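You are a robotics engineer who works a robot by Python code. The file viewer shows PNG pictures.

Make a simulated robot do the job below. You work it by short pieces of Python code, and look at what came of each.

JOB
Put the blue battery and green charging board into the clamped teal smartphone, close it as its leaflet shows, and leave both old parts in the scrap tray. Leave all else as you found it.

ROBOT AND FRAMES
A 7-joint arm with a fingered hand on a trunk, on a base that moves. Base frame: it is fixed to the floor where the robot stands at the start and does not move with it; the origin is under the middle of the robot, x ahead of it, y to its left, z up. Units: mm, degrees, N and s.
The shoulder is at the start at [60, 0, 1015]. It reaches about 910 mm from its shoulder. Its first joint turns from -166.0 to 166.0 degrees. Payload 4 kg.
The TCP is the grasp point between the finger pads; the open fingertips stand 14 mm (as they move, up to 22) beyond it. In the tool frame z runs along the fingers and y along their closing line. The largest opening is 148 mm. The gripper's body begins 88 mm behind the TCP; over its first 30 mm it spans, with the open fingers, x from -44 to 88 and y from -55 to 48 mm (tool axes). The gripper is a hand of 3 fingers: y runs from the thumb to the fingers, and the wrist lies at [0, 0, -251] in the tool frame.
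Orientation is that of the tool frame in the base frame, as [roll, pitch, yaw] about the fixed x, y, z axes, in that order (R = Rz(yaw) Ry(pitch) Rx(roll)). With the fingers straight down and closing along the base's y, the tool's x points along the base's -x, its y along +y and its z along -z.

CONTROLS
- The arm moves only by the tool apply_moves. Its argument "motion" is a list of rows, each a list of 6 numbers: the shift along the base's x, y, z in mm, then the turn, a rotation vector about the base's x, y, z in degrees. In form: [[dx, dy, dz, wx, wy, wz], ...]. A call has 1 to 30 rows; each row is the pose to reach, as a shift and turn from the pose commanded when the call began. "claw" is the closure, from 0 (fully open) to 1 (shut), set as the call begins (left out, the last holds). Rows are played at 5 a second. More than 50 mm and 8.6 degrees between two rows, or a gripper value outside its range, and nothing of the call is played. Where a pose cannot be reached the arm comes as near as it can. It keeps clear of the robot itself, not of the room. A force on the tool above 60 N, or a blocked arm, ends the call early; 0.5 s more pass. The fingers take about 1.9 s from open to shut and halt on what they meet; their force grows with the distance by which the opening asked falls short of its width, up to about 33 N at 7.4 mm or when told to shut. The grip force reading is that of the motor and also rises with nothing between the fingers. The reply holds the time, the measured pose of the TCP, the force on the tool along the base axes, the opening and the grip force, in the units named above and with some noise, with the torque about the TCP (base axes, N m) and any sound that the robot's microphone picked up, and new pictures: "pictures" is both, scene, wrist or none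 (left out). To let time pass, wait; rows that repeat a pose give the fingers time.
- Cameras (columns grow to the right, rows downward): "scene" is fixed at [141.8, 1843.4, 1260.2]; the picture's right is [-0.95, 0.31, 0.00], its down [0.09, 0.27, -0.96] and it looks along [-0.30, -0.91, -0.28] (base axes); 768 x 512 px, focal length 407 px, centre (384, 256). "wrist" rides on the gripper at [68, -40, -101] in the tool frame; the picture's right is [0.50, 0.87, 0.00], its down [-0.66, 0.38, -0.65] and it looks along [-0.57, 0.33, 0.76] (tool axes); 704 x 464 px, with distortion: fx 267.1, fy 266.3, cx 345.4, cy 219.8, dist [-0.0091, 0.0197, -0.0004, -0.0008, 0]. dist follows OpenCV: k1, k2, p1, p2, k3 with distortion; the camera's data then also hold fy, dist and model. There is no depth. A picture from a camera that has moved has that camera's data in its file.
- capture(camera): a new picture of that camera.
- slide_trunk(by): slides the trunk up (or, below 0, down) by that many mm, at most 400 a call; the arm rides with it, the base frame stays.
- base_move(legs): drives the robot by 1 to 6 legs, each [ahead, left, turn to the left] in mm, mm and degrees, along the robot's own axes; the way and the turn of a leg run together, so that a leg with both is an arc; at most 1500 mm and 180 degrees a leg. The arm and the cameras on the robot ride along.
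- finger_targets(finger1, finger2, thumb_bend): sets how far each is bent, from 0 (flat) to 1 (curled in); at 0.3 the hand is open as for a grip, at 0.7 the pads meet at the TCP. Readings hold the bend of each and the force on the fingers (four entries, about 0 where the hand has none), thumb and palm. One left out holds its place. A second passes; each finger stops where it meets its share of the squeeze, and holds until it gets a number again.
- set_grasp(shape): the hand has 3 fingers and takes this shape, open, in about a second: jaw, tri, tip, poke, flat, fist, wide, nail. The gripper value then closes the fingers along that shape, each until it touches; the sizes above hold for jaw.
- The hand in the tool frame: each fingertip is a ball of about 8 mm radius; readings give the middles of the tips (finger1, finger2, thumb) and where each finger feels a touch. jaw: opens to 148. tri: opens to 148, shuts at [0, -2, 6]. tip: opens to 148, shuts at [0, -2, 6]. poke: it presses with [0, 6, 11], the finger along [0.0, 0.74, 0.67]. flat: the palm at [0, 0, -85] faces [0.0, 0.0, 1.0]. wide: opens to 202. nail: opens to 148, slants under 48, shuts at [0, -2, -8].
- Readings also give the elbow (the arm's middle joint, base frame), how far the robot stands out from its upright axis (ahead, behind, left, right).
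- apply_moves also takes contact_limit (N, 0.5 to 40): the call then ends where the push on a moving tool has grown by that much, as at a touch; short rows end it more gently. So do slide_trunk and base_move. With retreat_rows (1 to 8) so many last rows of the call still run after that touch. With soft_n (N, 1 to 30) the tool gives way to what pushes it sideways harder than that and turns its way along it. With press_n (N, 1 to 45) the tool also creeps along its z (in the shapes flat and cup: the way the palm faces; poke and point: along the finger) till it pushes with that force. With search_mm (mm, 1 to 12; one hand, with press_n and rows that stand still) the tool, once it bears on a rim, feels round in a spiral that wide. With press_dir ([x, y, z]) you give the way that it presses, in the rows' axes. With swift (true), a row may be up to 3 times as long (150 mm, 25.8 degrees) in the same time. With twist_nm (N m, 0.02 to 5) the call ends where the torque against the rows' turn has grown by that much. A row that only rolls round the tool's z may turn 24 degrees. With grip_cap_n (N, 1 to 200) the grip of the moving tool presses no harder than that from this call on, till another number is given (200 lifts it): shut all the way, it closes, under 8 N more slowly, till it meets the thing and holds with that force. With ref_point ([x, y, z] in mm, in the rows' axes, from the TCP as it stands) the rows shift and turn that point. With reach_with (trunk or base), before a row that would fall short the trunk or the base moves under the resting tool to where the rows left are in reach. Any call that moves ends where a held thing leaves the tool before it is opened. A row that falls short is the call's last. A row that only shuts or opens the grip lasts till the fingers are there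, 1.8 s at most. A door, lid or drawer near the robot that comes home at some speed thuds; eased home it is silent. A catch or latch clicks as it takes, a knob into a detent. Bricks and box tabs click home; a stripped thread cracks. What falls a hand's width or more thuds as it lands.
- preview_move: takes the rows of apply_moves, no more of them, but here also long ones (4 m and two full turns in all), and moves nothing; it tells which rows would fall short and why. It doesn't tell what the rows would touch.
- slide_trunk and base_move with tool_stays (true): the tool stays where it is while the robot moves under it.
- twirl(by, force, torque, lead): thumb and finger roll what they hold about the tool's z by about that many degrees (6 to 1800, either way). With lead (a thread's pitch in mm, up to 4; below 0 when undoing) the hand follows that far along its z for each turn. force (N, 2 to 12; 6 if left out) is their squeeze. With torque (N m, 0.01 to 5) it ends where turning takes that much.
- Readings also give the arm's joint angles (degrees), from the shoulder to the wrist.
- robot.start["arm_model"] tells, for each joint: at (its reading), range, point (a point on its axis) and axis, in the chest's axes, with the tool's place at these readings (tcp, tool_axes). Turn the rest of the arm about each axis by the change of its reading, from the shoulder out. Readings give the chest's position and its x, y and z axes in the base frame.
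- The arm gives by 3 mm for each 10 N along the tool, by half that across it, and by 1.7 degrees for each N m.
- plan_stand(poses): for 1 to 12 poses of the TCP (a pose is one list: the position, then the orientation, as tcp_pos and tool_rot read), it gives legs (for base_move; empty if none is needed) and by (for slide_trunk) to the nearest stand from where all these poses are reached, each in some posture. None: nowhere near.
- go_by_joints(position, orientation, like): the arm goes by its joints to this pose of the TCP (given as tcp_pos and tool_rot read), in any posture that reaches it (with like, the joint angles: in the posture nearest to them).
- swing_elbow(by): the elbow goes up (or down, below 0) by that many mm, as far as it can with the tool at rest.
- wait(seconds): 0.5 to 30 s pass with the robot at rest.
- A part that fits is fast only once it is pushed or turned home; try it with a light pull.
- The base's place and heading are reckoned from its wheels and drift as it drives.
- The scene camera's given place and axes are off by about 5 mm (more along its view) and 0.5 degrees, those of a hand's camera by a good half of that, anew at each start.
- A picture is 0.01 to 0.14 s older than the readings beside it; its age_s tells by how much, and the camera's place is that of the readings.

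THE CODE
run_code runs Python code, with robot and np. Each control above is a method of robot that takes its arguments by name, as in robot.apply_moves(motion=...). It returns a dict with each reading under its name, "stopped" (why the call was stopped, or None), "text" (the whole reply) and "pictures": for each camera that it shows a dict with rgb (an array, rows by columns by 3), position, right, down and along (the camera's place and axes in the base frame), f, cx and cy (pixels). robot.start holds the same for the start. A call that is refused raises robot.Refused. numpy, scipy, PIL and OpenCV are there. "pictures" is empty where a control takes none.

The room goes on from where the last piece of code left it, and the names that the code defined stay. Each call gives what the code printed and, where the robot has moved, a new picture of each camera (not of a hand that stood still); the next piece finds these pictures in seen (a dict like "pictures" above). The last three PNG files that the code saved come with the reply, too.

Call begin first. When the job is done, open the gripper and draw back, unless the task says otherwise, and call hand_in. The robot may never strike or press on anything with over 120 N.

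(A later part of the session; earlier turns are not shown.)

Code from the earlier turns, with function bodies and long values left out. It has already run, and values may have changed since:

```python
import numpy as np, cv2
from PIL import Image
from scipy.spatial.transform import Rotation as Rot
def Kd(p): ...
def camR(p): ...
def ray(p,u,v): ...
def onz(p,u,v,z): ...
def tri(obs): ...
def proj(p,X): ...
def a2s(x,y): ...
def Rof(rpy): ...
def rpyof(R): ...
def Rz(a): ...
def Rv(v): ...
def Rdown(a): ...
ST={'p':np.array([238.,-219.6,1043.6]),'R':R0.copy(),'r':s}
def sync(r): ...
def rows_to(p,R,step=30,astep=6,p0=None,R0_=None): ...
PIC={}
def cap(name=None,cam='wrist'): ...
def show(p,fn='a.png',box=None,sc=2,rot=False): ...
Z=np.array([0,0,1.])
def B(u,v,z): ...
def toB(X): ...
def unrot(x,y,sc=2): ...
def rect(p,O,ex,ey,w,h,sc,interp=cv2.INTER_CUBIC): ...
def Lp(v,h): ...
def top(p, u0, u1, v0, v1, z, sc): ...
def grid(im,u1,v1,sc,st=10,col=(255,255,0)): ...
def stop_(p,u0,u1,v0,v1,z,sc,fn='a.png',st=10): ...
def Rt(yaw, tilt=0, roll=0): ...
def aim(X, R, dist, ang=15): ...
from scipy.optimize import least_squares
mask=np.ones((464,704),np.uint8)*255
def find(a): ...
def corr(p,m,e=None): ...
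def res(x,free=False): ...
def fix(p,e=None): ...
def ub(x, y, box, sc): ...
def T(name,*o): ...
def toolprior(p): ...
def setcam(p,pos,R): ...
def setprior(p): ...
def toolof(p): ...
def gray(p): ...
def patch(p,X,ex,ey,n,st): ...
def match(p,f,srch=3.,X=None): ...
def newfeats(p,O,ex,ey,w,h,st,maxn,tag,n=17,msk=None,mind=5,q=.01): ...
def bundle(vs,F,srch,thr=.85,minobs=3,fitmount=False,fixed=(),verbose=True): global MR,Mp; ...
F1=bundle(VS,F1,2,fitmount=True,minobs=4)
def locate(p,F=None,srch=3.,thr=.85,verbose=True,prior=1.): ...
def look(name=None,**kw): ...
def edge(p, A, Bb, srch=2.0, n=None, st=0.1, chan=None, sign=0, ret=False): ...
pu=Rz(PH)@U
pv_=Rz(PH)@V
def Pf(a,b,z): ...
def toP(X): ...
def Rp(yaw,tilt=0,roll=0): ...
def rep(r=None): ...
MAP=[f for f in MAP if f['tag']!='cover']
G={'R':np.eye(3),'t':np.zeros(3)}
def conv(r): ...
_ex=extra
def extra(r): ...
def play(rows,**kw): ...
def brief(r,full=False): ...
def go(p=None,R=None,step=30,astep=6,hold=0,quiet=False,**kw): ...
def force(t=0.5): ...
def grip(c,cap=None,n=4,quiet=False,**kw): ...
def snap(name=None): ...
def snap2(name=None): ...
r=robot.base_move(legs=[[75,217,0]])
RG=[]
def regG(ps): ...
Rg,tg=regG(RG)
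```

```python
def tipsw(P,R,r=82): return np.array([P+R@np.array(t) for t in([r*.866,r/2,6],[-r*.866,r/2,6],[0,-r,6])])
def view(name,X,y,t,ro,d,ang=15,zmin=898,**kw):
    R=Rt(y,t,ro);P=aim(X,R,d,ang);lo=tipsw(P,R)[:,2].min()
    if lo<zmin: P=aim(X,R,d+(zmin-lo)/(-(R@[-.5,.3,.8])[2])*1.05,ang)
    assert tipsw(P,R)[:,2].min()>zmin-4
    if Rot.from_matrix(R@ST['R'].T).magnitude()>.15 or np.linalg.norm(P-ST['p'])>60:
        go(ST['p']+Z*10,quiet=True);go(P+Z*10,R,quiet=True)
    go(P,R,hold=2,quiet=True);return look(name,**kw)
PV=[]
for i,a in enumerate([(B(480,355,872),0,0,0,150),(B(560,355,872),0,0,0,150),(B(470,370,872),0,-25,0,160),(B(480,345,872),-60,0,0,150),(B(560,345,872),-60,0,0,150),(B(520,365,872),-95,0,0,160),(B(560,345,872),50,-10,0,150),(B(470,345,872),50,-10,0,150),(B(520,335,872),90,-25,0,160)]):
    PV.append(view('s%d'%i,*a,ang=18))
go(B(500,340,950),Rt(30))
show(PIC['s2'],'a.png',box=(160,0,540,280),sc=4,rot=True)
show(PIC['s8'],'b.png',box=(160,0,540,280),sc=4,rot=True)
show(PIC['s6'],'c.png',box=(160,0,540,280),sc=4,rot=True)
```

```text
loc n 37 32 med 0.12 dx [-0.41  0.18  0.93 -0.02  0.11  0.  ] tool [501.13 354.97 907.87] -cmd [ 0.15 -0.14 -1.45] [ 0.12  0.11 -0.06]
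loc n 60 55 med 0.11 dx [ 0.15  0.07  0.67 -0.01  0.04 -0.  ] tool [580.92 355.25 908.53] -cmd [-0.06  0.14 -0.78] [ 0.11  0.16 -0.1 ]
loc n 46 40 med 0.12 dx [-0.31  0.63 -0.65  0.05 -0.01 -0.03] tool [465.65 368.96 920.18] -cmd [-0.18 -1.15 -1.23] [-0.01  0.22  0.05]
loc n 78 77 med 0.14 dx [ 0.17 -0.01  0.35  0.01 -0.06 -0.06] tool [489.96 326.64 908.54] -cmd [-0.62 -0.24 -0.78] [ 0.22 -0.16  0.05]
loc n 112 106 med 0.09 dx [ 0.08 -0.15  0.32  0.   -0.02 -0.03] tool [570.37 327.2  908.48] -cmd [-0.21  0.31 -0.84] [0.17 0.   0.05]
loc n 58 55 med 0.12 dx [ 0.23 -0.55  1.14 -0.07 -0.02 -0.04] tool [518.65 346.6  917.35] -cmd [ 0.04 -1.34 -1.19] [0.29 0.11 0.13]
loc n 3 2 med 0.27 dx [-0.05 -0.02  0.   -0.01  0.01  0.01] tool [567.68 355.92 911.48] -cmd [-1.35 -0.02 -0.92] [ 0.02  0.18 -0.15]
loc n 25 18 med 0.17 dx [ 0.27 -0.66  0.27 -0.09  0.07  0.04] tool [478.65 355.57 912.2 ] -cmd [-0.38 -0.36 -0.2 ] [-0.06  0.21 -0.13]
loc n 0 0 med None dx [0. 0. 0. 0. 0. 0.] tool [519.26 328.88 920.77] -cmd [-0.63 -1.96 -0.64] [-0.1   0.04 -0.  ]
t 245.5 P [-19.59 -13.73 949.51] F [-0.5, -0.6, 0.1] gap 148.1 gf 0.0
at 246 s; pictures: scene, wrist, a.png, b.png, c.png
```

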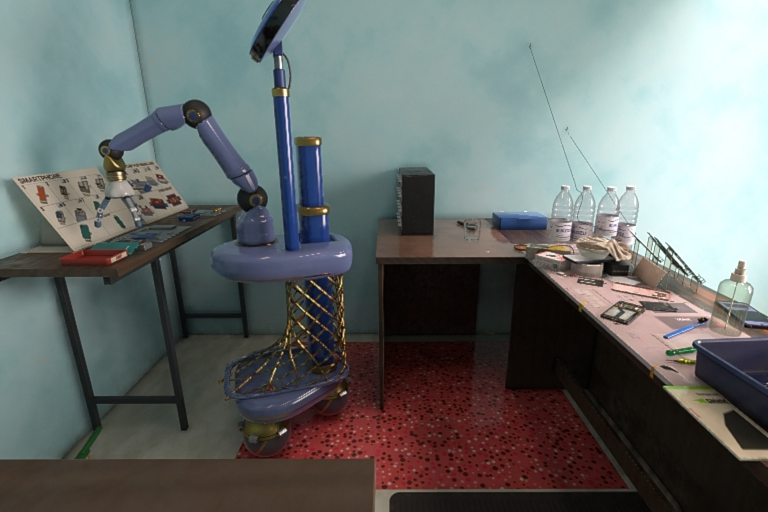

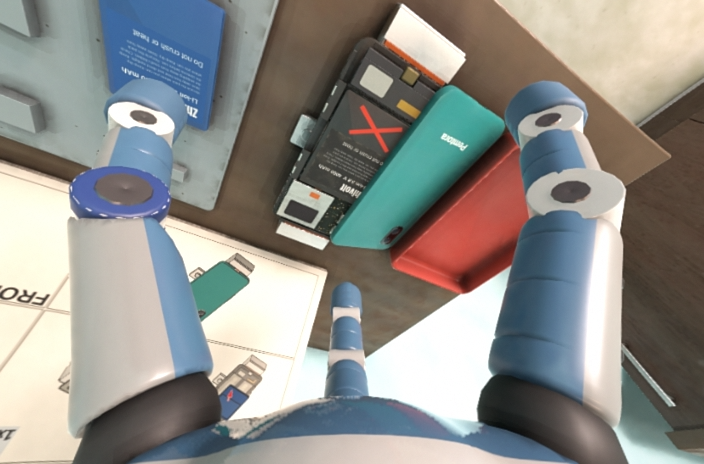

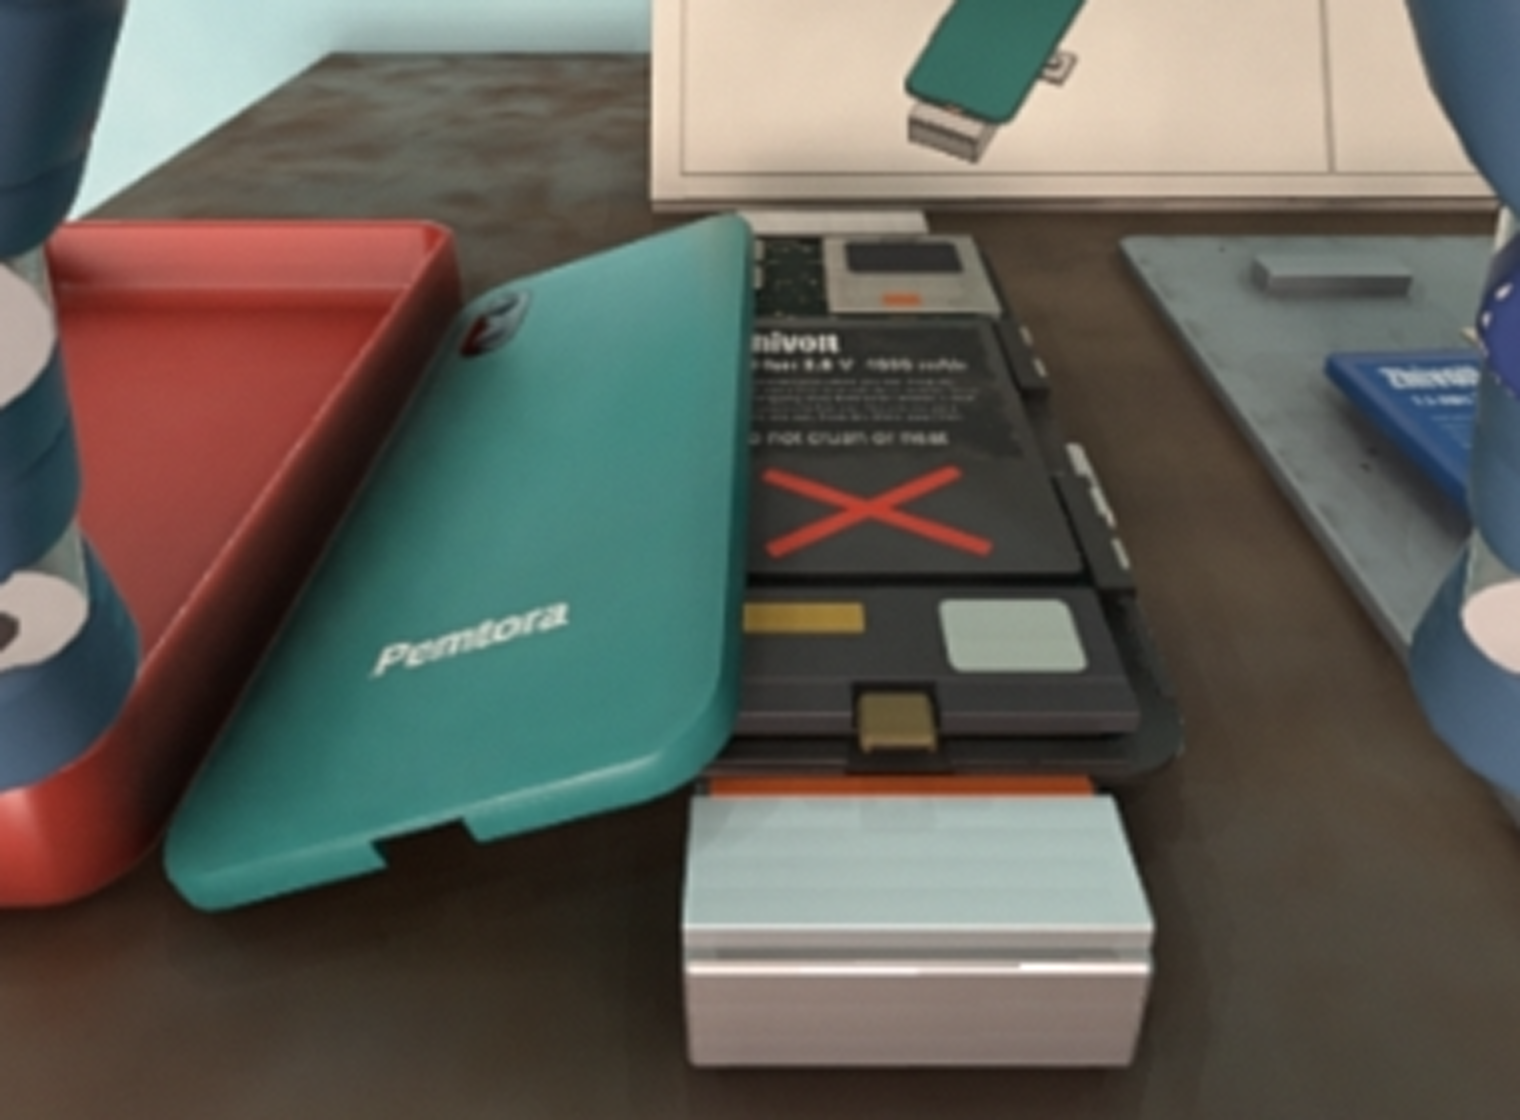

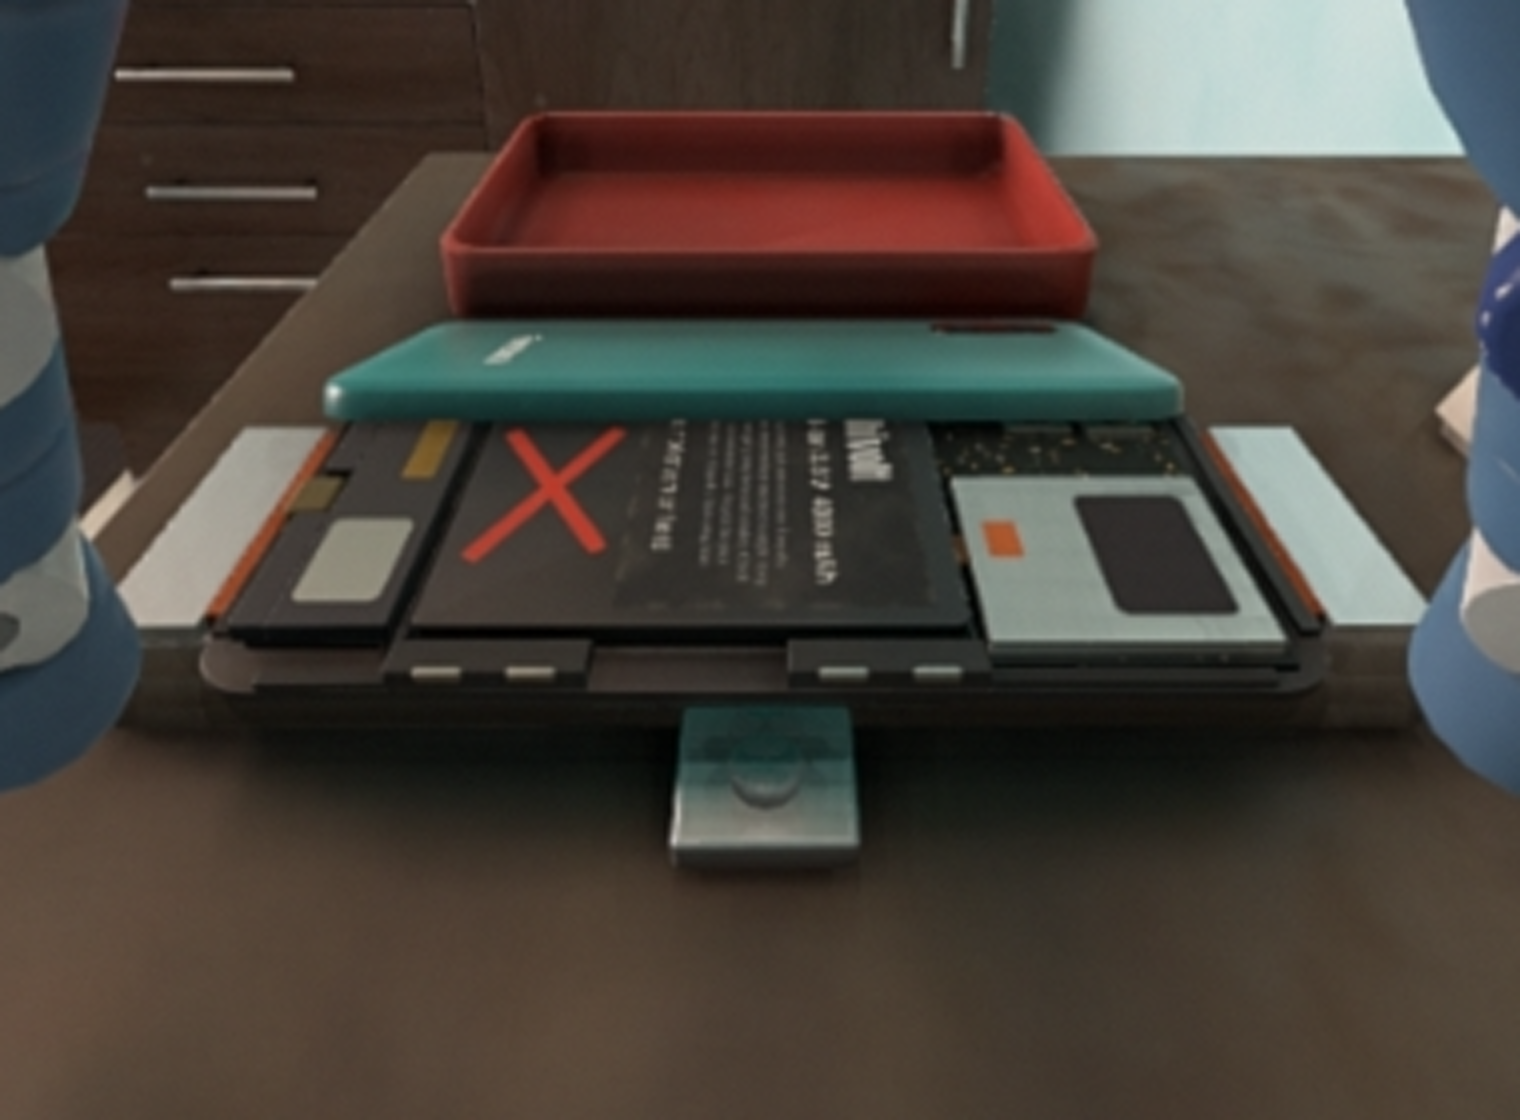

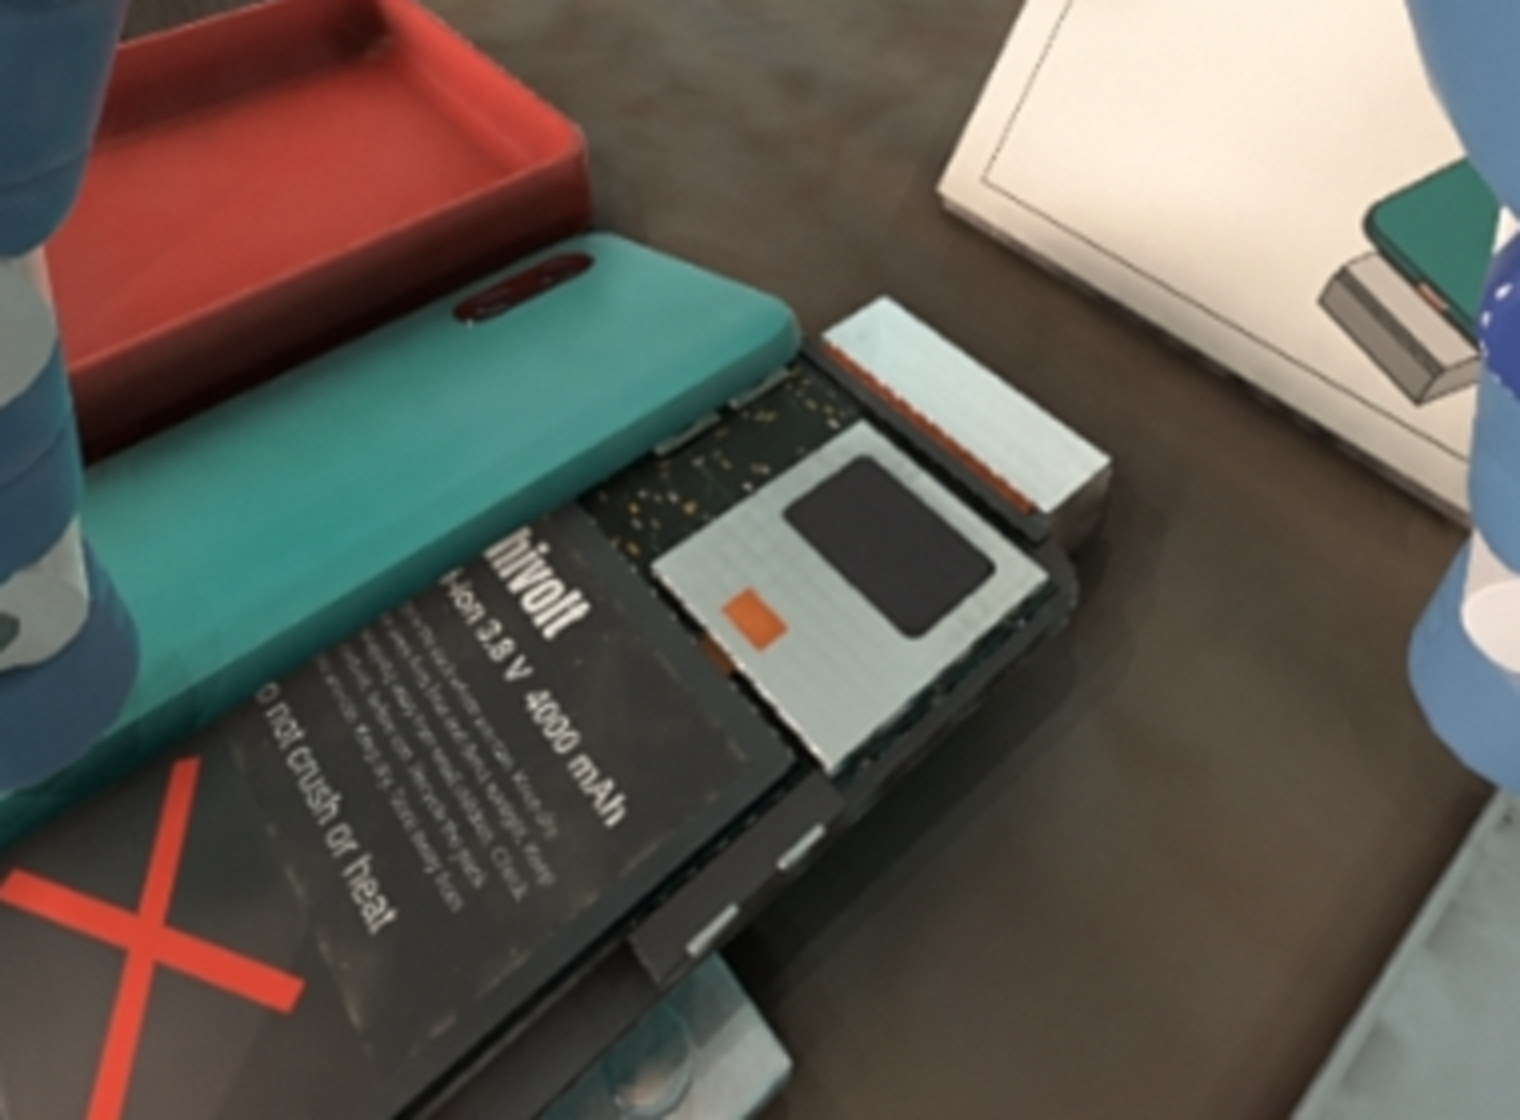

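```python
FP=[]
FP+=newfeats(PIC['s1'],Pf(97,30,872),-pv_,-pu,70,75,.35,50,'ph',mind=3.5,q=.003)
FP+=newfeats(PIC['s0'],Pf(20,30,872),-pv_,-pu,70,120,.35,50,'ph',mind=4,q=.003)
vsP=PV+[PIC['q0'],PIC['q4']]+RG[4:]
FM=[dict(f) for f in MAP]
refs=list({id(f['ref']):f['ref'] for f in MAP}.values())
out=bundle(vsP+refs,FP+FM,3,minobs=4,fixed=refs);out=bundle(vsP+refs,out,1.5,minobs=4,fixed=refs)
FP=[f for f in out if f['tag']=='ph']
im=top(PIC['q0'],415,625,305,400,872,6).copy()
for f in FP:
    X=toB(f['X']);c=(int((400-X[1])*6),int((625-X[0])*6));cv2.circle(im,c,2,(255,255,0),-1);cv2.putText(im,'%.1f'%(X[2]-800),(c[0]+2,c[1]),0,.42,(0,255,255),1)
Image.fromarray(im).save('a.png')
from scipy.spatial import ConvexHull
def rrect(L,W,r,z,n=8):
    P=[]
    for sx,sy,a0 in((1,1,0),(-1,1,90),(-1,-1,180),(1,-1,270)):
        for a in np.radians(a0+np.linspace(0,90,n)): P.append([sx*(L/2-r)+r*np.cos(a),sy*(W/2-r)+r*np.sin(a),z])
    return np.array(P)
def covermodel(L=157,W=76.2,r=11,H=6.3,bv=2.):
    return np.vstack([rrect(L,W,r,-H),rrect(L,W,r,-bv),rrect(L-.6*bv,W-.6*bv,r-.3*bv,-.3*bv),rrect(L-2*bv,W-2*bv,r-bv,0)])
def tealimg(p):
    I=p['rgb'].astype(np.float32)+8;return ((I[...,1]-I[...,0])-1.5*np.maximum(0,I[...,2]-I[...,1]))/I.sum(2)
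def silobs(p,Xw,chan,srch,thr,msk=None,sp=3):
    uv=proj(p,Xw);h=ConvexHull(uv).vertices;o=[]
    for i,j in zip(h,np.roll(h,-1)):
        d=uv[j]-uv[i];L=np.linalg.norm(d)
        if L<.5: continue
        nn=np.array([d[1],-d[0]])/L;n=max(1,int(L/sp))
        for t in (np.arange(n)+.5)/n:
            c=proj(p,Xw[i]*(1-t)+Xw[j]*t)[0];s_=np.arange(-srch,srch+.01,.25);q=(c+s_[:,None]*nn).astype(np.float32)
            if q.min()<1 or q[:,0].max()>702 or q[:,1].max()>462: continue
            if msk is not None and msk[q[:,1].astype(int),q[:,0].astype(int)].min()==0: continue
            pr=cv2.remap(chan,q[None,:,0],q[None,:,1],cv2.INTER_LINEAR)[0]
            g=-np.convolve(pr,[1,1,1,0,-1,-1,-1],'same')/3;g[:3]=0;g[-3:]=0;k=g.argmax()
            if g[k]<thr or k<=3 or k>=len(g)-4: continue
            w=np.maximum(g[max(0,k-5):k+6]-.5*g[k],0);s0=(s_[max(0,k-5):k+6]*w).sum()/w.sum()
            o.append((i,j,t,*nn,*(c+s0*nn)))
    return np.array(o).reshape(-1,7)
def silres(p,Xw,o):
    i=o[:,0].astype(int);j=o[:,1].astype(int);t=o[:,2:3]
    return ((proj(p,Xw[i]*(1-t)+Xw[j]*t)-o[:,5:7])*o[:,3:5]).sum(1) if len(o) else np.zeros(0)
PA=np.array([pu,pv_,Z]).T
def place(M,x): return Pf(*x[:3])+M@(PA@Rof(x[3:6])).T
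def silfit(ps,fn,x0,chanf,srchs=(8,4,2.5),thr=.04,msk=None,prior=None):
    x=np.array(x0,float);ch=[chanf(p) for p in ps]
    for sr in srchs:
        Os=[silobs(p,fn(x),c,sr,thr,msk) for p,c in zip(ps,ch)]
        f=lambda y:np.concatenate([silres(p,fn(y),o) for p,o in zip(ps,Os)]+([(y-x0)*np.array(prior)] if prior is not None else []))
        s_=least_squares(f,x,loss='cauchy',f_scale=sr/8);x=s_.x
    print('sil',x,'n',[len(o) for o in Os],'med',np.median(np.abs(s_.fun)).round(2));return x
xc=silfit([PIC['p%d'%i] for i in range(6)],lambda x:place(covermodel(x[4],x[5],x[6],x[7],x[8]),[x[0],x[1],x[2],0,0,x[3]]),[0,0,875.3,0,157,76.2,11,6.3,2],tealimg,msk=mask,prior=[0,0,20,0,0,0,0,0,0])
CM=covermodel(*xc[4:])
xl=silfit(PV,lambda x:place(CM,x),[-3,59,868,-22,0,0],tealimg,srchs=(14,10,6,3,2.5),msk=mask)
print(toP(place(np.array([[sx*67,sy*38.1,z] for sx in(-1,1) for sy in(-1,1) for z in(-6.3,-2)]),xl)))
```

```text
feats 283 260 245 obs 2322 med px 0.087 mount [ 66.44 -39.63 -98.99] [-40.93   0.06  59.69] [118 111  93 155 173 129  65  94  58 111 145 210 201 154 134 143 160  68]
feats 245 244 243 obs 2267 med px 0.085 mount [ 66.44 -39.63 -98.99] [-40.93   0.06  59.69] [114 115  92 148 171 129  66  92  59 106 142 206 197 145 127 136 154  68]
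sil [ -0.32   0.01 876.61   0.02 155.25  76.72  10.66   8.02   3.78] n [121, 161, 186, 185, 201, 200] med 0.24
sil [ -2.81  57.35 868.09 -20.6   -0.06   0.17] n [191, 223, 148, 120, 115, 122, 203, 146, 129] med 0.4
[[-69.71  19.27 875.53]
 [-69.72  20.78 879.55]
 [-69.89  90.6  848.72]
 [-69.9   92.11 852.75]
 [ 64.29  19.66 875.67]
 [ 64.28  21.17 879.7 ]
 [ 64.11  90.99 848.87]
 [ 64.1   92.5  852.89]]
at 246 s; pictures: a.png
```

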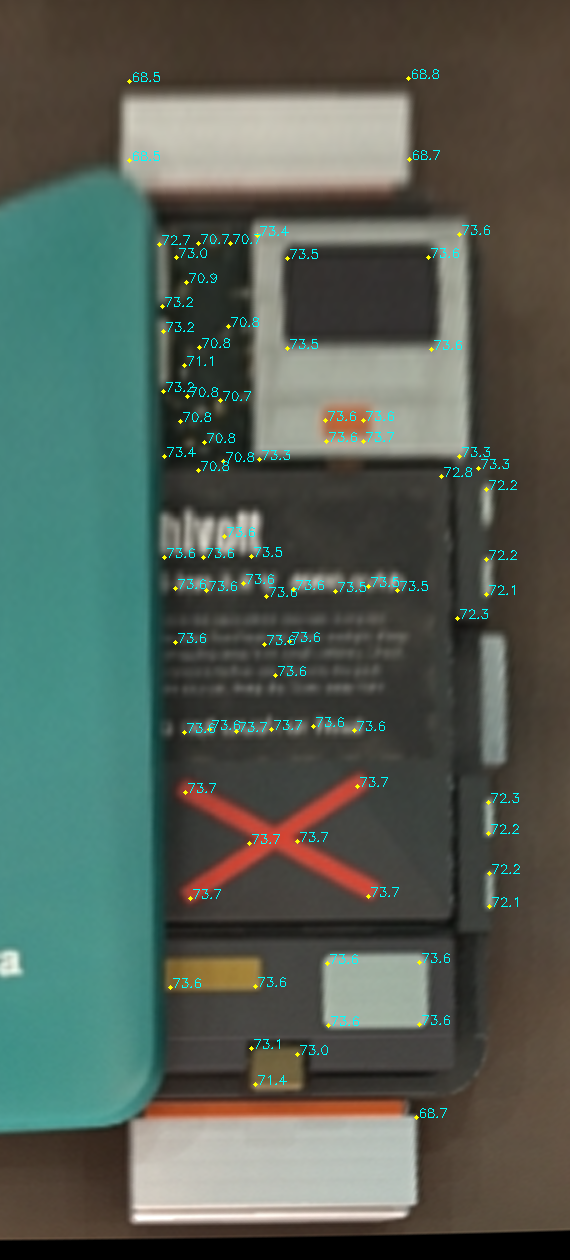

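```python
MAP=[f for f in out if f['tag']!='ph']
for f in FP:
    X=toP(f['X'])
    if X[2]<869.5: f['tag']='jaw'
    elif -47<X[0]<27 and abs(X[1])<29: f['tag']='oldbatt'
    elif X[0]<-48: f['tag']='spk'
    elif X[0]>29 and X[1]<5 and X[2]>873: f['tag']='shield'
    elif X[1]<-30: f['tag']='frame'
    elif X[2]<871.5: f['tag']='main'
    else: f['tag']='x'
MAP+=[f for f in FP if f['tag']!='x']
grip(.635,8,n=8)
Rdr=Rv(pu*-15)@Rp(30);TM=np.array([0,17.5,6])
def gob(C,**kw): return go(C-Rdr@TM,Rdr,**kw)
gob(Pf(-2,47,915));gob(Pf(-2,47,887),step=10,hold=2)
look('d0')
z=887.
while z>876:
    z-=.7;r=gob(Pf(-2,47,z),quiet=True,hold=2);f=np.array(r['mean force'])
    if f[2]>.8: print(round(z,1),end='');rep(r)
    if f[2]>2: break
look('d1');show(PIC['d1'],rot=True)
```

```text
F [-0.09, -0.07, -0.2] T [0.02, -0.02, 0.01] gap 55.5 gf 0.0 ff [0.1, 0.0, 0.0, 0.1, 0.1, 0.1] tips [[29.6, 16.3, 5.7], [-29.7, 16.9, 6.6], [-0.2, -35.5, 5.0]] {}
t 250.2 P [ -2.6   31.51 925.2 ] F [0.1, 0.9, -0.1] gap 55.5 gf 0.1
t 251.3 P [ -2.66  32.65 896.9 ] F [0.16, 0.4, -0.57] gap 55.5 gf 0.0
loc n 94 84 med 0.13 dx [ 1.01 -0.1  -0.51 -0.02  0.01 -0.02] tool [515.9  386.78 897.  ] -cmd [-0.34  0.8  -0.33] [-0.05 -0.09 -0.01]
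881.4 F [-0.19, 0.26, 1.3] T [0.02, -0.02, 0.01] gap 55.5 gf 0.0 ff [0.2, 0.7, 0.0, 0.0, 0.0, 0.1] tips [[29.6, 16.3, 5.7], [-29.7, 16.9, 6.6], [-0.2, -35.5, 5.0]] {'touch': [None, [-32.0, 13.8, 14.4], None]}
880.7 F [0.22, 0.55, 2.57] T [0.04, -0.07, -0.02] gap 55.0 gf 0.0 ff [0.8, 2.5, 0.1, 0.0, 0.0, 0.1] tips [[29.6, 16.3, 5.7], [-29.7, 16.9, 6.6], [-0.2, -35.5, 5.0]] {'touch': [[31.6, 13.4, 14.8], [-32.4, 13.5, 15.9], None]}
loc n 86 77 med 0.15 dx [-0.68  0.88 -0.05 -0.06  0.1  -0.01] tool [515.38 387.   890.93] -cmd [-0.86  1.02 -0.09] [ 0.03 -0.18  0.02]
at 259 s; pictures: scene, wrist, a.png
```

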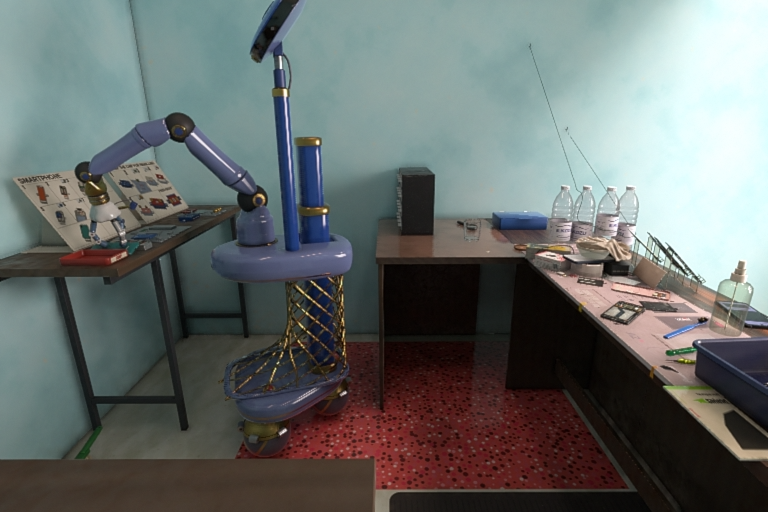

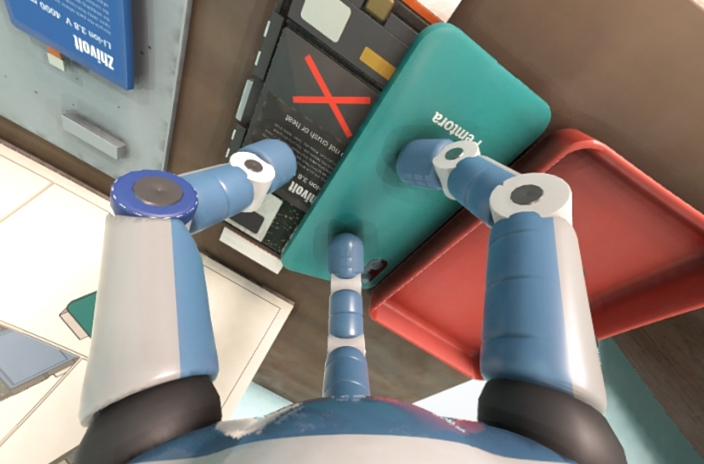

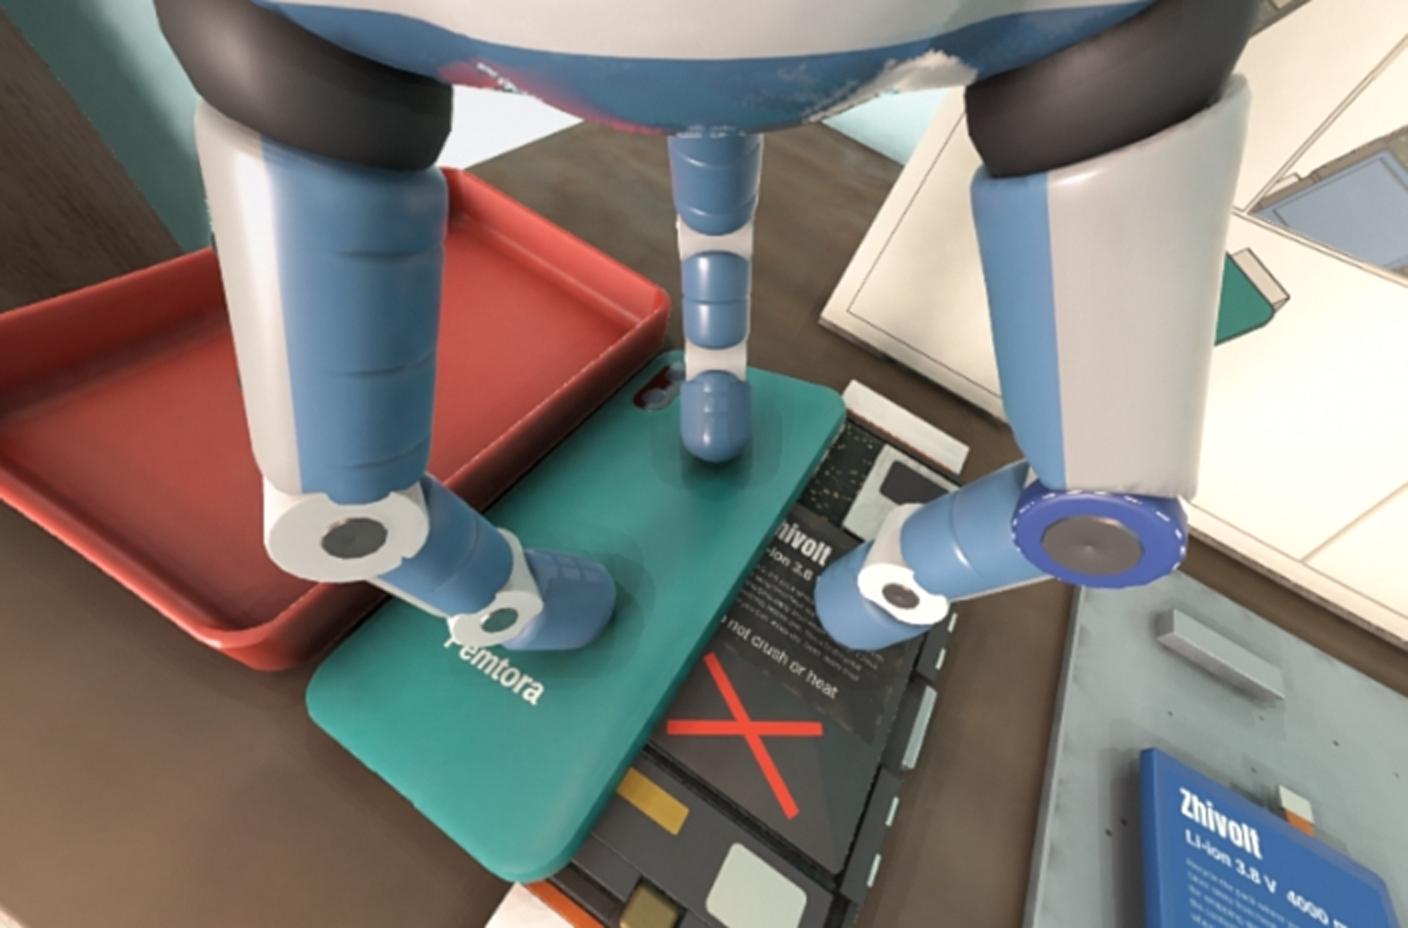

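```python
def FP_(r): f=np.array(r['mean force']);return np.array([f@pu,f@pv_,f[2]])
C=np.array([-2,47,z])
def drag(b_end,a_end,slope0=.4,Fz=2.5,stepb=1.):
    global C
    n=int(abs(b_end-C[1])/stepb);da=(a_end-C[0])/n;db=(b_end-C[1])/n;sl=slope0*stepb;f=FP_(ST['r'])
    for i in range(n):
        C=C+[da,db,np.clip(sl+.3*(f[2]-Fz),-1,1.5)]
        r=gob(Pf(*C),quiet=True,hold=2);f=FP_(r);sl+=.05*(f[2]-Fz);sl=np.clip(sl,-.2,.6)
        print(C.round(1),f,r['finger forces'][:2])
        if r['stopped'] or np.hypot(f[0],f[1])>6 or f[2]>7: break
drag(27,0)
look('d2');show(PIC['d2'],rot=True)
```

```text
[ -1.9  46.  881.3] [-0.06  0.97  1.98] [1.1, 1.2]
[ -1.8  45.  881.5] [-0.22  1.91  2.73] [3.6, 0.0]
[ -1.7  44.  882. ] [-0.39  1.96  2.94] [3.8, 0.4]
[ -1.6  43.  882.5] [0.11 0.78 1.22] [0.0, 1.2]
[ -1.5  42.  882.5] [-0.06  0.72  1.12] [0.0, 1.1]
[ -1.4  41.  882.3] [-0.22  1.76  2.55] [0.1, 3.4]
[ -1.3  40.  882.6] [-0.76  1.44  2.15] [0.1, 2.6]
[ -1.2  39.  882.8] [-0.31  2.16  3.34] [2.7, 1.9]
[ -1.1  38.  883.3] [0.18 2.31 4.71] [3.2, 1.9]
[ -1.   37.  884.4] [-0.01  1.85  3.24] [3.1, 0.3]
[ -0.9  36.  885.1] [-0.61  1.28  1.9 ] [1.9, 0.1]
[ -0.8  35.  885.3] [-0.45  0.56  0.93] [0.1, 1.0]
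[ -0.7  34.  885.2] [-0.04  0.53  1.12] [0.0, 1.8]
[ -0.6  33.  885. ] [0.43 2.06 3.01] [0.2, 3.0]
[ -0.5  32.  885.5] [0.26 3.28 4.81] [1.4, 4.1]
[ -0.4  31.  886.6] [-0.07  1.88  2.29] [0.0, 1.8]
[ -0.3  30.  886.9] [0.02 0.03 0.98] [0.4, 0.6]
[ -0.2  29.  886.8] [-0.24  0.56  2.55] [0.2, 2.4]
[ -0.1  28.  887.1] [0.04 0.34 2.67] [0.0, 2.5]
[  0.   27.  887.5] [-0.11  0.71  1.27] [0.0, 1.2]
loc n 107 97 med 0.13 dx [ 0.85 -0.02  0.5  -0.05  0.06 -0.04] tool [518.24 366.1  897.52] -cmd [-0.16  0.1  -0.33] [-0.04 -0.16  0.01]
at 276 s; pictures: scene, wrist, a.png
```

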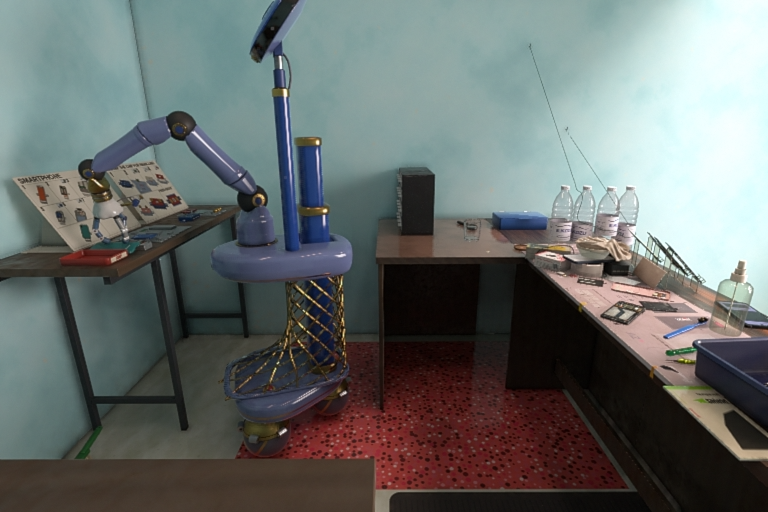

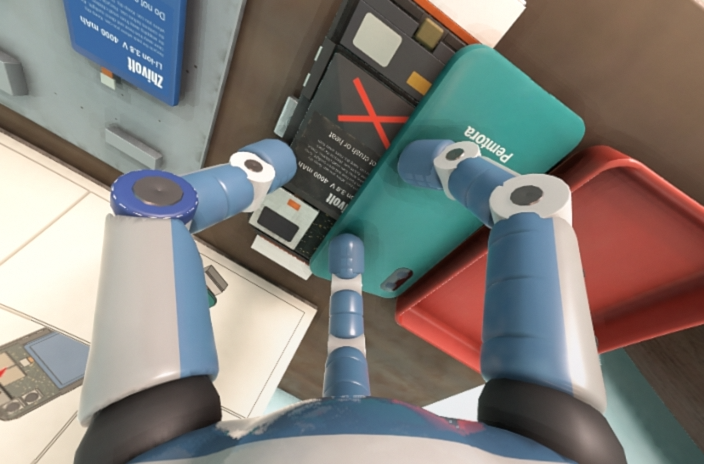

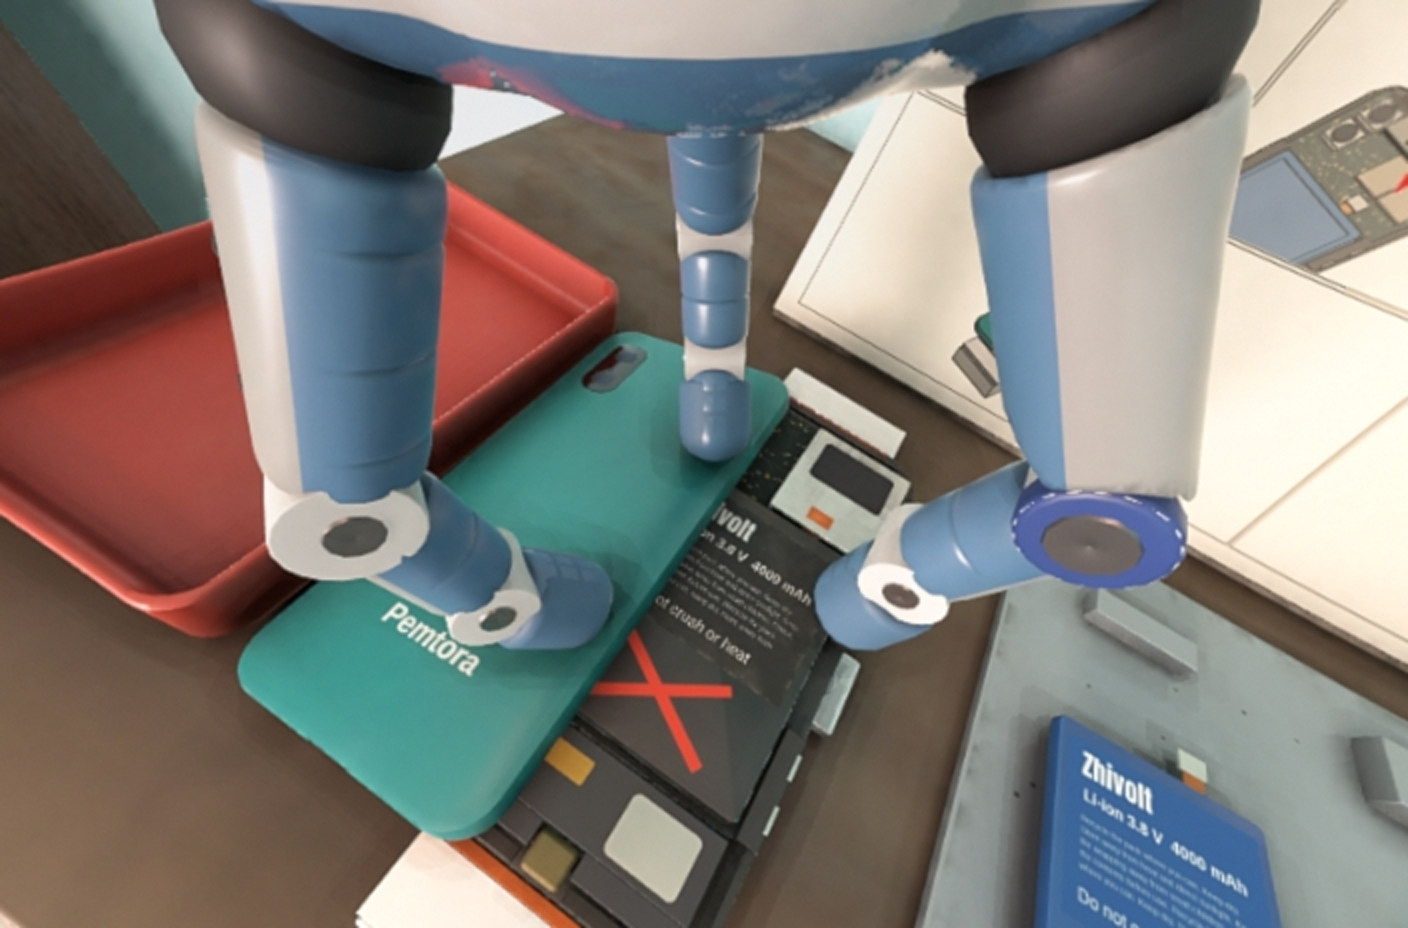

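```python
def tealmask(p):
    I=p['rgb'].astype(np.float32);return (tealimg(p)>.1)
def overlay(p,Xw,fn='a.png',sc=2,hull=True):
    im=cv2.resize(p['rgb'],None,fx=sc,fy=sc,interpolation=cv2.INTER_CUBIC);uv=proj(p,Xw)
    if hull: uv=uv[ConvexHull(uv).vertices]
    cv2.polylines(im,[np.round(((uv+.5)*sc-.5)*16).astype(np.int32)],True,(255,255,0),1,cv2.LINE_AA,4)
    Image.fromarray(im[::-1,::-1]).save(fn)
x1=silfit([PIC['d1']],lambda x:place(CM,x),xl,tealimg,srchs=(6,3,2.5))
x2=silfit([PIC['d2']],lambda x:place(CM,x),[-2,53,872,-13,0,0],tealimg,srchs=(14,10,6,3,2.5))
overlay(PIC['d2'],place(CM,x2))
```

```text
sil [ -3.09  56.52 868.15 -21.41   0.32   0.52] n [216] med 0.25
sil [ -3.22  52.7  870.58 -15.95  -0.68   1.09] n [213] med 0.25
at 276 s; pictures: a.png
```

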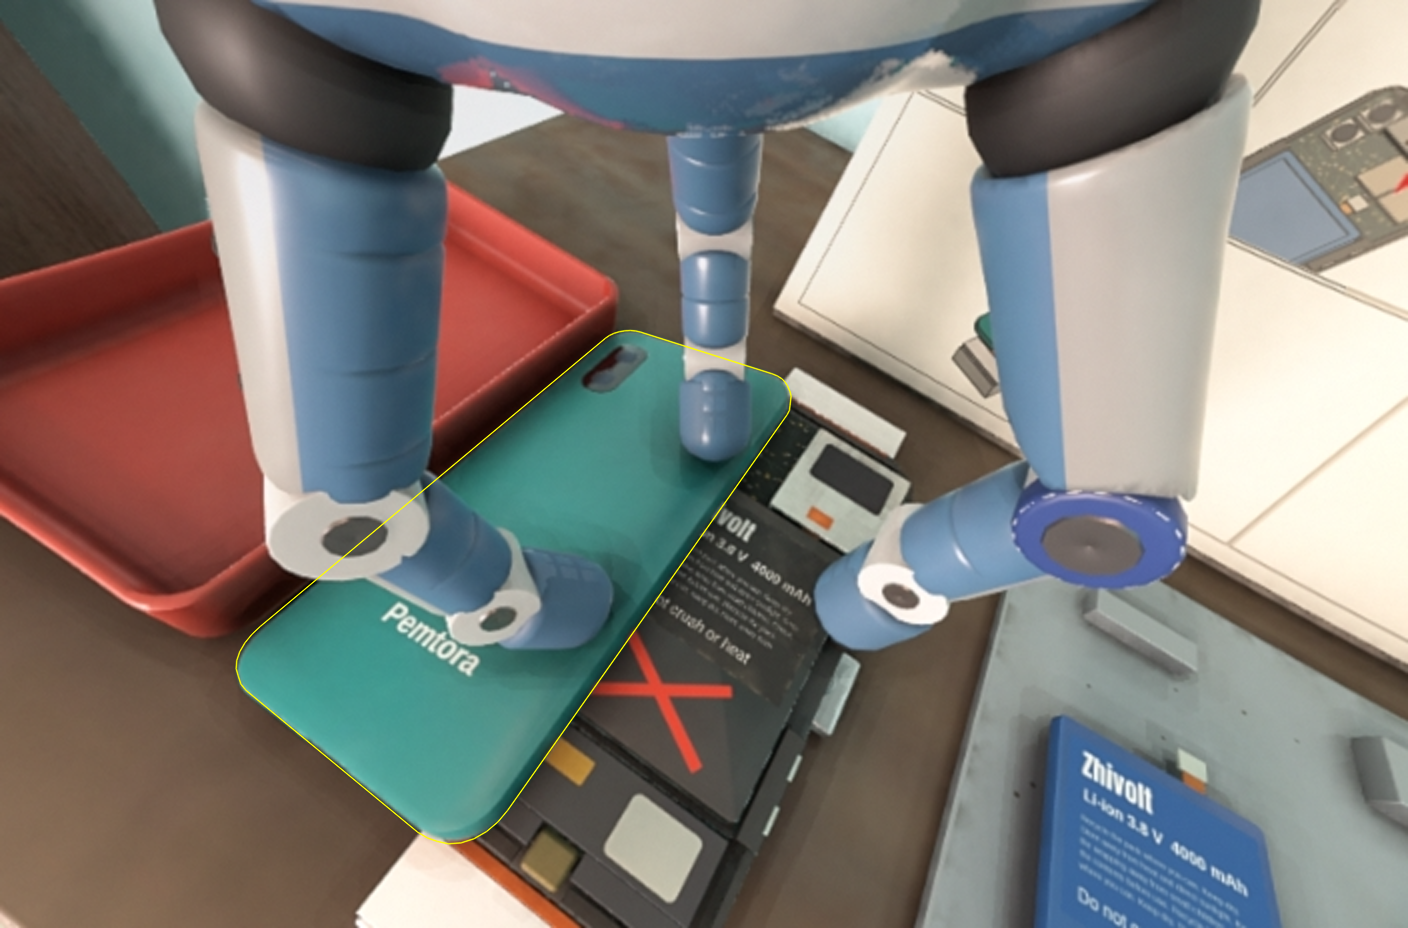

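```python
gob(Pf(C[0],C[1],C[2]+6),step=.7)
gob(Pf(C[0],C[1],C[2]+50))
go(B(510,330,960),Rp(90))
def ft(f1=None,f2=None,th=None,quiet=False):
    kw={k:float(v) for k,v in(('finger1',f1),('finger2',f2),('thumb_bend',th)) if v is not None}
    r=conv(robot.finger_targets(**kw));ST['r']=r
    if 'heard' in r: print('HEARD',r['heard'])
    if not quiet: print(kw,r['bend'],end='');rep(r)
    return r
ims=[]
for b in (0,.1,.2,.3,.45,.6,.7,.85,1):
    ft(b,b,b) if b<.65 else ft(b,.3,.3)
    f_,r=force();print(r['fingertips']);ims.append(cap()['rgb'])
Image.fromarray(np.vstack([np.hstack([ims[0],ims[2]]),np.hstack([ims[4],ims[5]]),np.hstack([ims[7],ims[8]])])).save('a.png')
ft(.3,.3,.3)
```

```text
t 278.5 P [  0.06  11.63 903.7 ] F [0.3, -0.2, -0.1] gap 54.8 gf 0.1
t 279.4 P [ -1.17  12.17 948.3 ] F [0.2, 0.2, 0.1] gap 54.8 gf 0.1
t 282.1 P [ -8.43 -24.34 958.81] F [0.5, 0.1, 0.4] gap 54.8 gf 0.1
{'finger1': 0.0, 'finger2': 0.0, 'thumb_bend': 0.0} [0.44, 0.44, 0.42] F [0.0, 0.13, 0.23] T [-0.02, 0.02, -0.04] gap 88.5 gf 0.0 ff [0.1, 0.1, 0.1, 0.0, 0.0, 0.0] tips [[47.5, 28.0, 7.5], [-47.9, 28.0, 6.3], [-0.1, -64.7, 5.4]] {}
[[56.7, 33.6, 6.5], [-56.2, 32.7, 6.1], [0.0, -77.8, 2.7]]
{'finger1': 0.1, 'finger2': 0.1, 'thumb_bend': 0.1} [0.26, 0.25, 0.32] F [0.01, -0.22, -0.23] T [0.01, 0.0, -0.02] gap 135.5 gf 0.1 ff [0.1, 0.0, 0.0, 0.0, 0.0, 0.1] tips [[75.9, 43.8, -0.3], [-75.5, 43.0, 0.3], [0.1, -85.1, 0.0]] {}
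[[78.0, 45.3, -0.7], [-77.9, 45.4, -0.6], [0.3, -96.0, -3.0]]
{'finger1': 0.2, 'finger2': 0.2, 'thumb_bend': 0.2} [0.23, 0.23, 0.17] F [0.01, -0.33, 0.04] T [0.0, -0.01, 0.01] gap 143.9 gf 0.1 ff [0.0, 0.0, 0.0, 0.0, 0.1, 0.0] tips [[78.2, 46.0, 1.0], [-77.7, 44.8, 0.8], [0.3, -94.3, 0.3]] {}
[[79.3, 45.4, 0.7], [-79.6, 45.4, -0.1], [-0.2, -94.0, -0.5]]
{'finger1': 0.3, 'finger2': 0.3, 'thumb_bend': 0.3} [0.29, 0.3, 0.28] F [-0.06, -0.14, 0.0] T [-0.03, -0.01, 0.01] gap 128.7 gf 0.0 ff [0.1, 0.1, 0.0, 0.0, 0.1, 0.0] tips [[72.6, 41.0, 6.1], [-71.2, 40.2, 6.0], [-0.5, -83.4, 5.3]] {}
[[71.7, 41.1, 5.6], [-71.2, 40.2, 6.0], [-0.4, -82.4, 6.5]]
{'finger1': 0.45, 'finger2': 0.45, 'thumb_bend': 0.45} [0.37, 0.35, 0.33] F [0.16, -0.38, -0.01] T [-0.01, -0.01, 0.01] gap 111.1 gf 0.0 ff [0.0, 0.1, 0.0, 0.1, 0.0, 0.0] tips [[59.7, 34.9, 8.1], [-62.0, 36.1, 7.0], [0.2, -76.6, 7.1]] {}
[[57.4, 32.7, 8.6], [-58.7, 34.5, 7.8], [-0.9, -72.4, 8.3]]
{'finger1': 0.6, 'finger2': 0.6, 'thumb_bend': 0.6} [0.5, 0.49, 0.58] F [-0.04, 0.14, -0.13] T [-0.01, 0.01, -0.03] gap 58.2 gf 0.1 ff [0.1, 0.0, 0.1, 0.1, 0.0, 0.0] tips [[37.6, 22.0, 9.2], [-39.6, 23.5, 8.5], [0.3, -39.9, 10.4]] {}
[[28.3, 16.4, 6.6], [-30.9, 17.0, 6.9], [-0.3, -28.2, 7.3]]
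{'finger1': 0.7, 'finger2': 0.3, 'thumb_bend': 0.3} [0.61, 0.44, 0.48] F [0.19, -0.15, -0.03] T [0.03, -0.02, 0.0] gap 55.6 gf 0.0 ff [0.1, 0.0, 0.0, 0.0, 0.0, 0.0] tips [[18.4, 11.4, 8.4], [-48.4, 28.3, 9.9], [0.6, -56.8, 7.8]] {}
[[13.1, 8.2, 8.4], [-56.3, 33.2, 7.5], [-0.1, -62.9, 8.5]]
{'finger1': 0.85, 'finger2': 0.3, 'thumb_bend': 0.3} [0.77, 0.33, 0.35] F [0.04, 0.31, -0.03] T [0.0, 0.0, 0.01] gap 55.7 gf 0.0 ff [0.0, 0.1, 0.0, 0.1, 0.1, 0.0] tips [[-5.1, -2.4, -4.2], [-65.7, 37.8, 8.4], [-0.2, -71.8, 7.8]] {}
[[-8.3, -4.4, -6.7], [-69.4, 39.8, 5.7], [0.6, -76.0, 7.3]]
{'finger1': 1.0, 'finger2': 0.3, 'thumb_bend': 0.3} [0.89, 0.3, 0.3] F [0.05, -0.09, -0.08] T [0.03, -0.02, 0.03] gap 67.9 gf 0.1 ff [0.1, 0.1, 0.0, 0.0, 0.0, 0.0] tips [[-17.6, -9.1, -21.9], [-70.3, 40.5, 6.2], [-0.2, -86.6, 5.1]] {}
[[-17.8, -11.2, -26.5], [-70.3, 40.5, 6.2], [-0.3, -88.0, 4.3]]
{'finger1': 0.3, 'finger2': 0.3, 'thumb_bend': 0.3} [0.81, 0.3, 0.31] F [-0.12, -0.12, -0.08] T [0.01, 0.03, -0.01] gap 70.6 gf 0.0 ff [0.0, 0.0, 0.0, 0.1, 0.0, 0.0] tips [[-6.4, -3.5, -11.9], [-70.3, 40.5, 6.2], [0.0, -88.4, 4.5]] {}
at 300 s; pictures: scene, wrist, a.png
```

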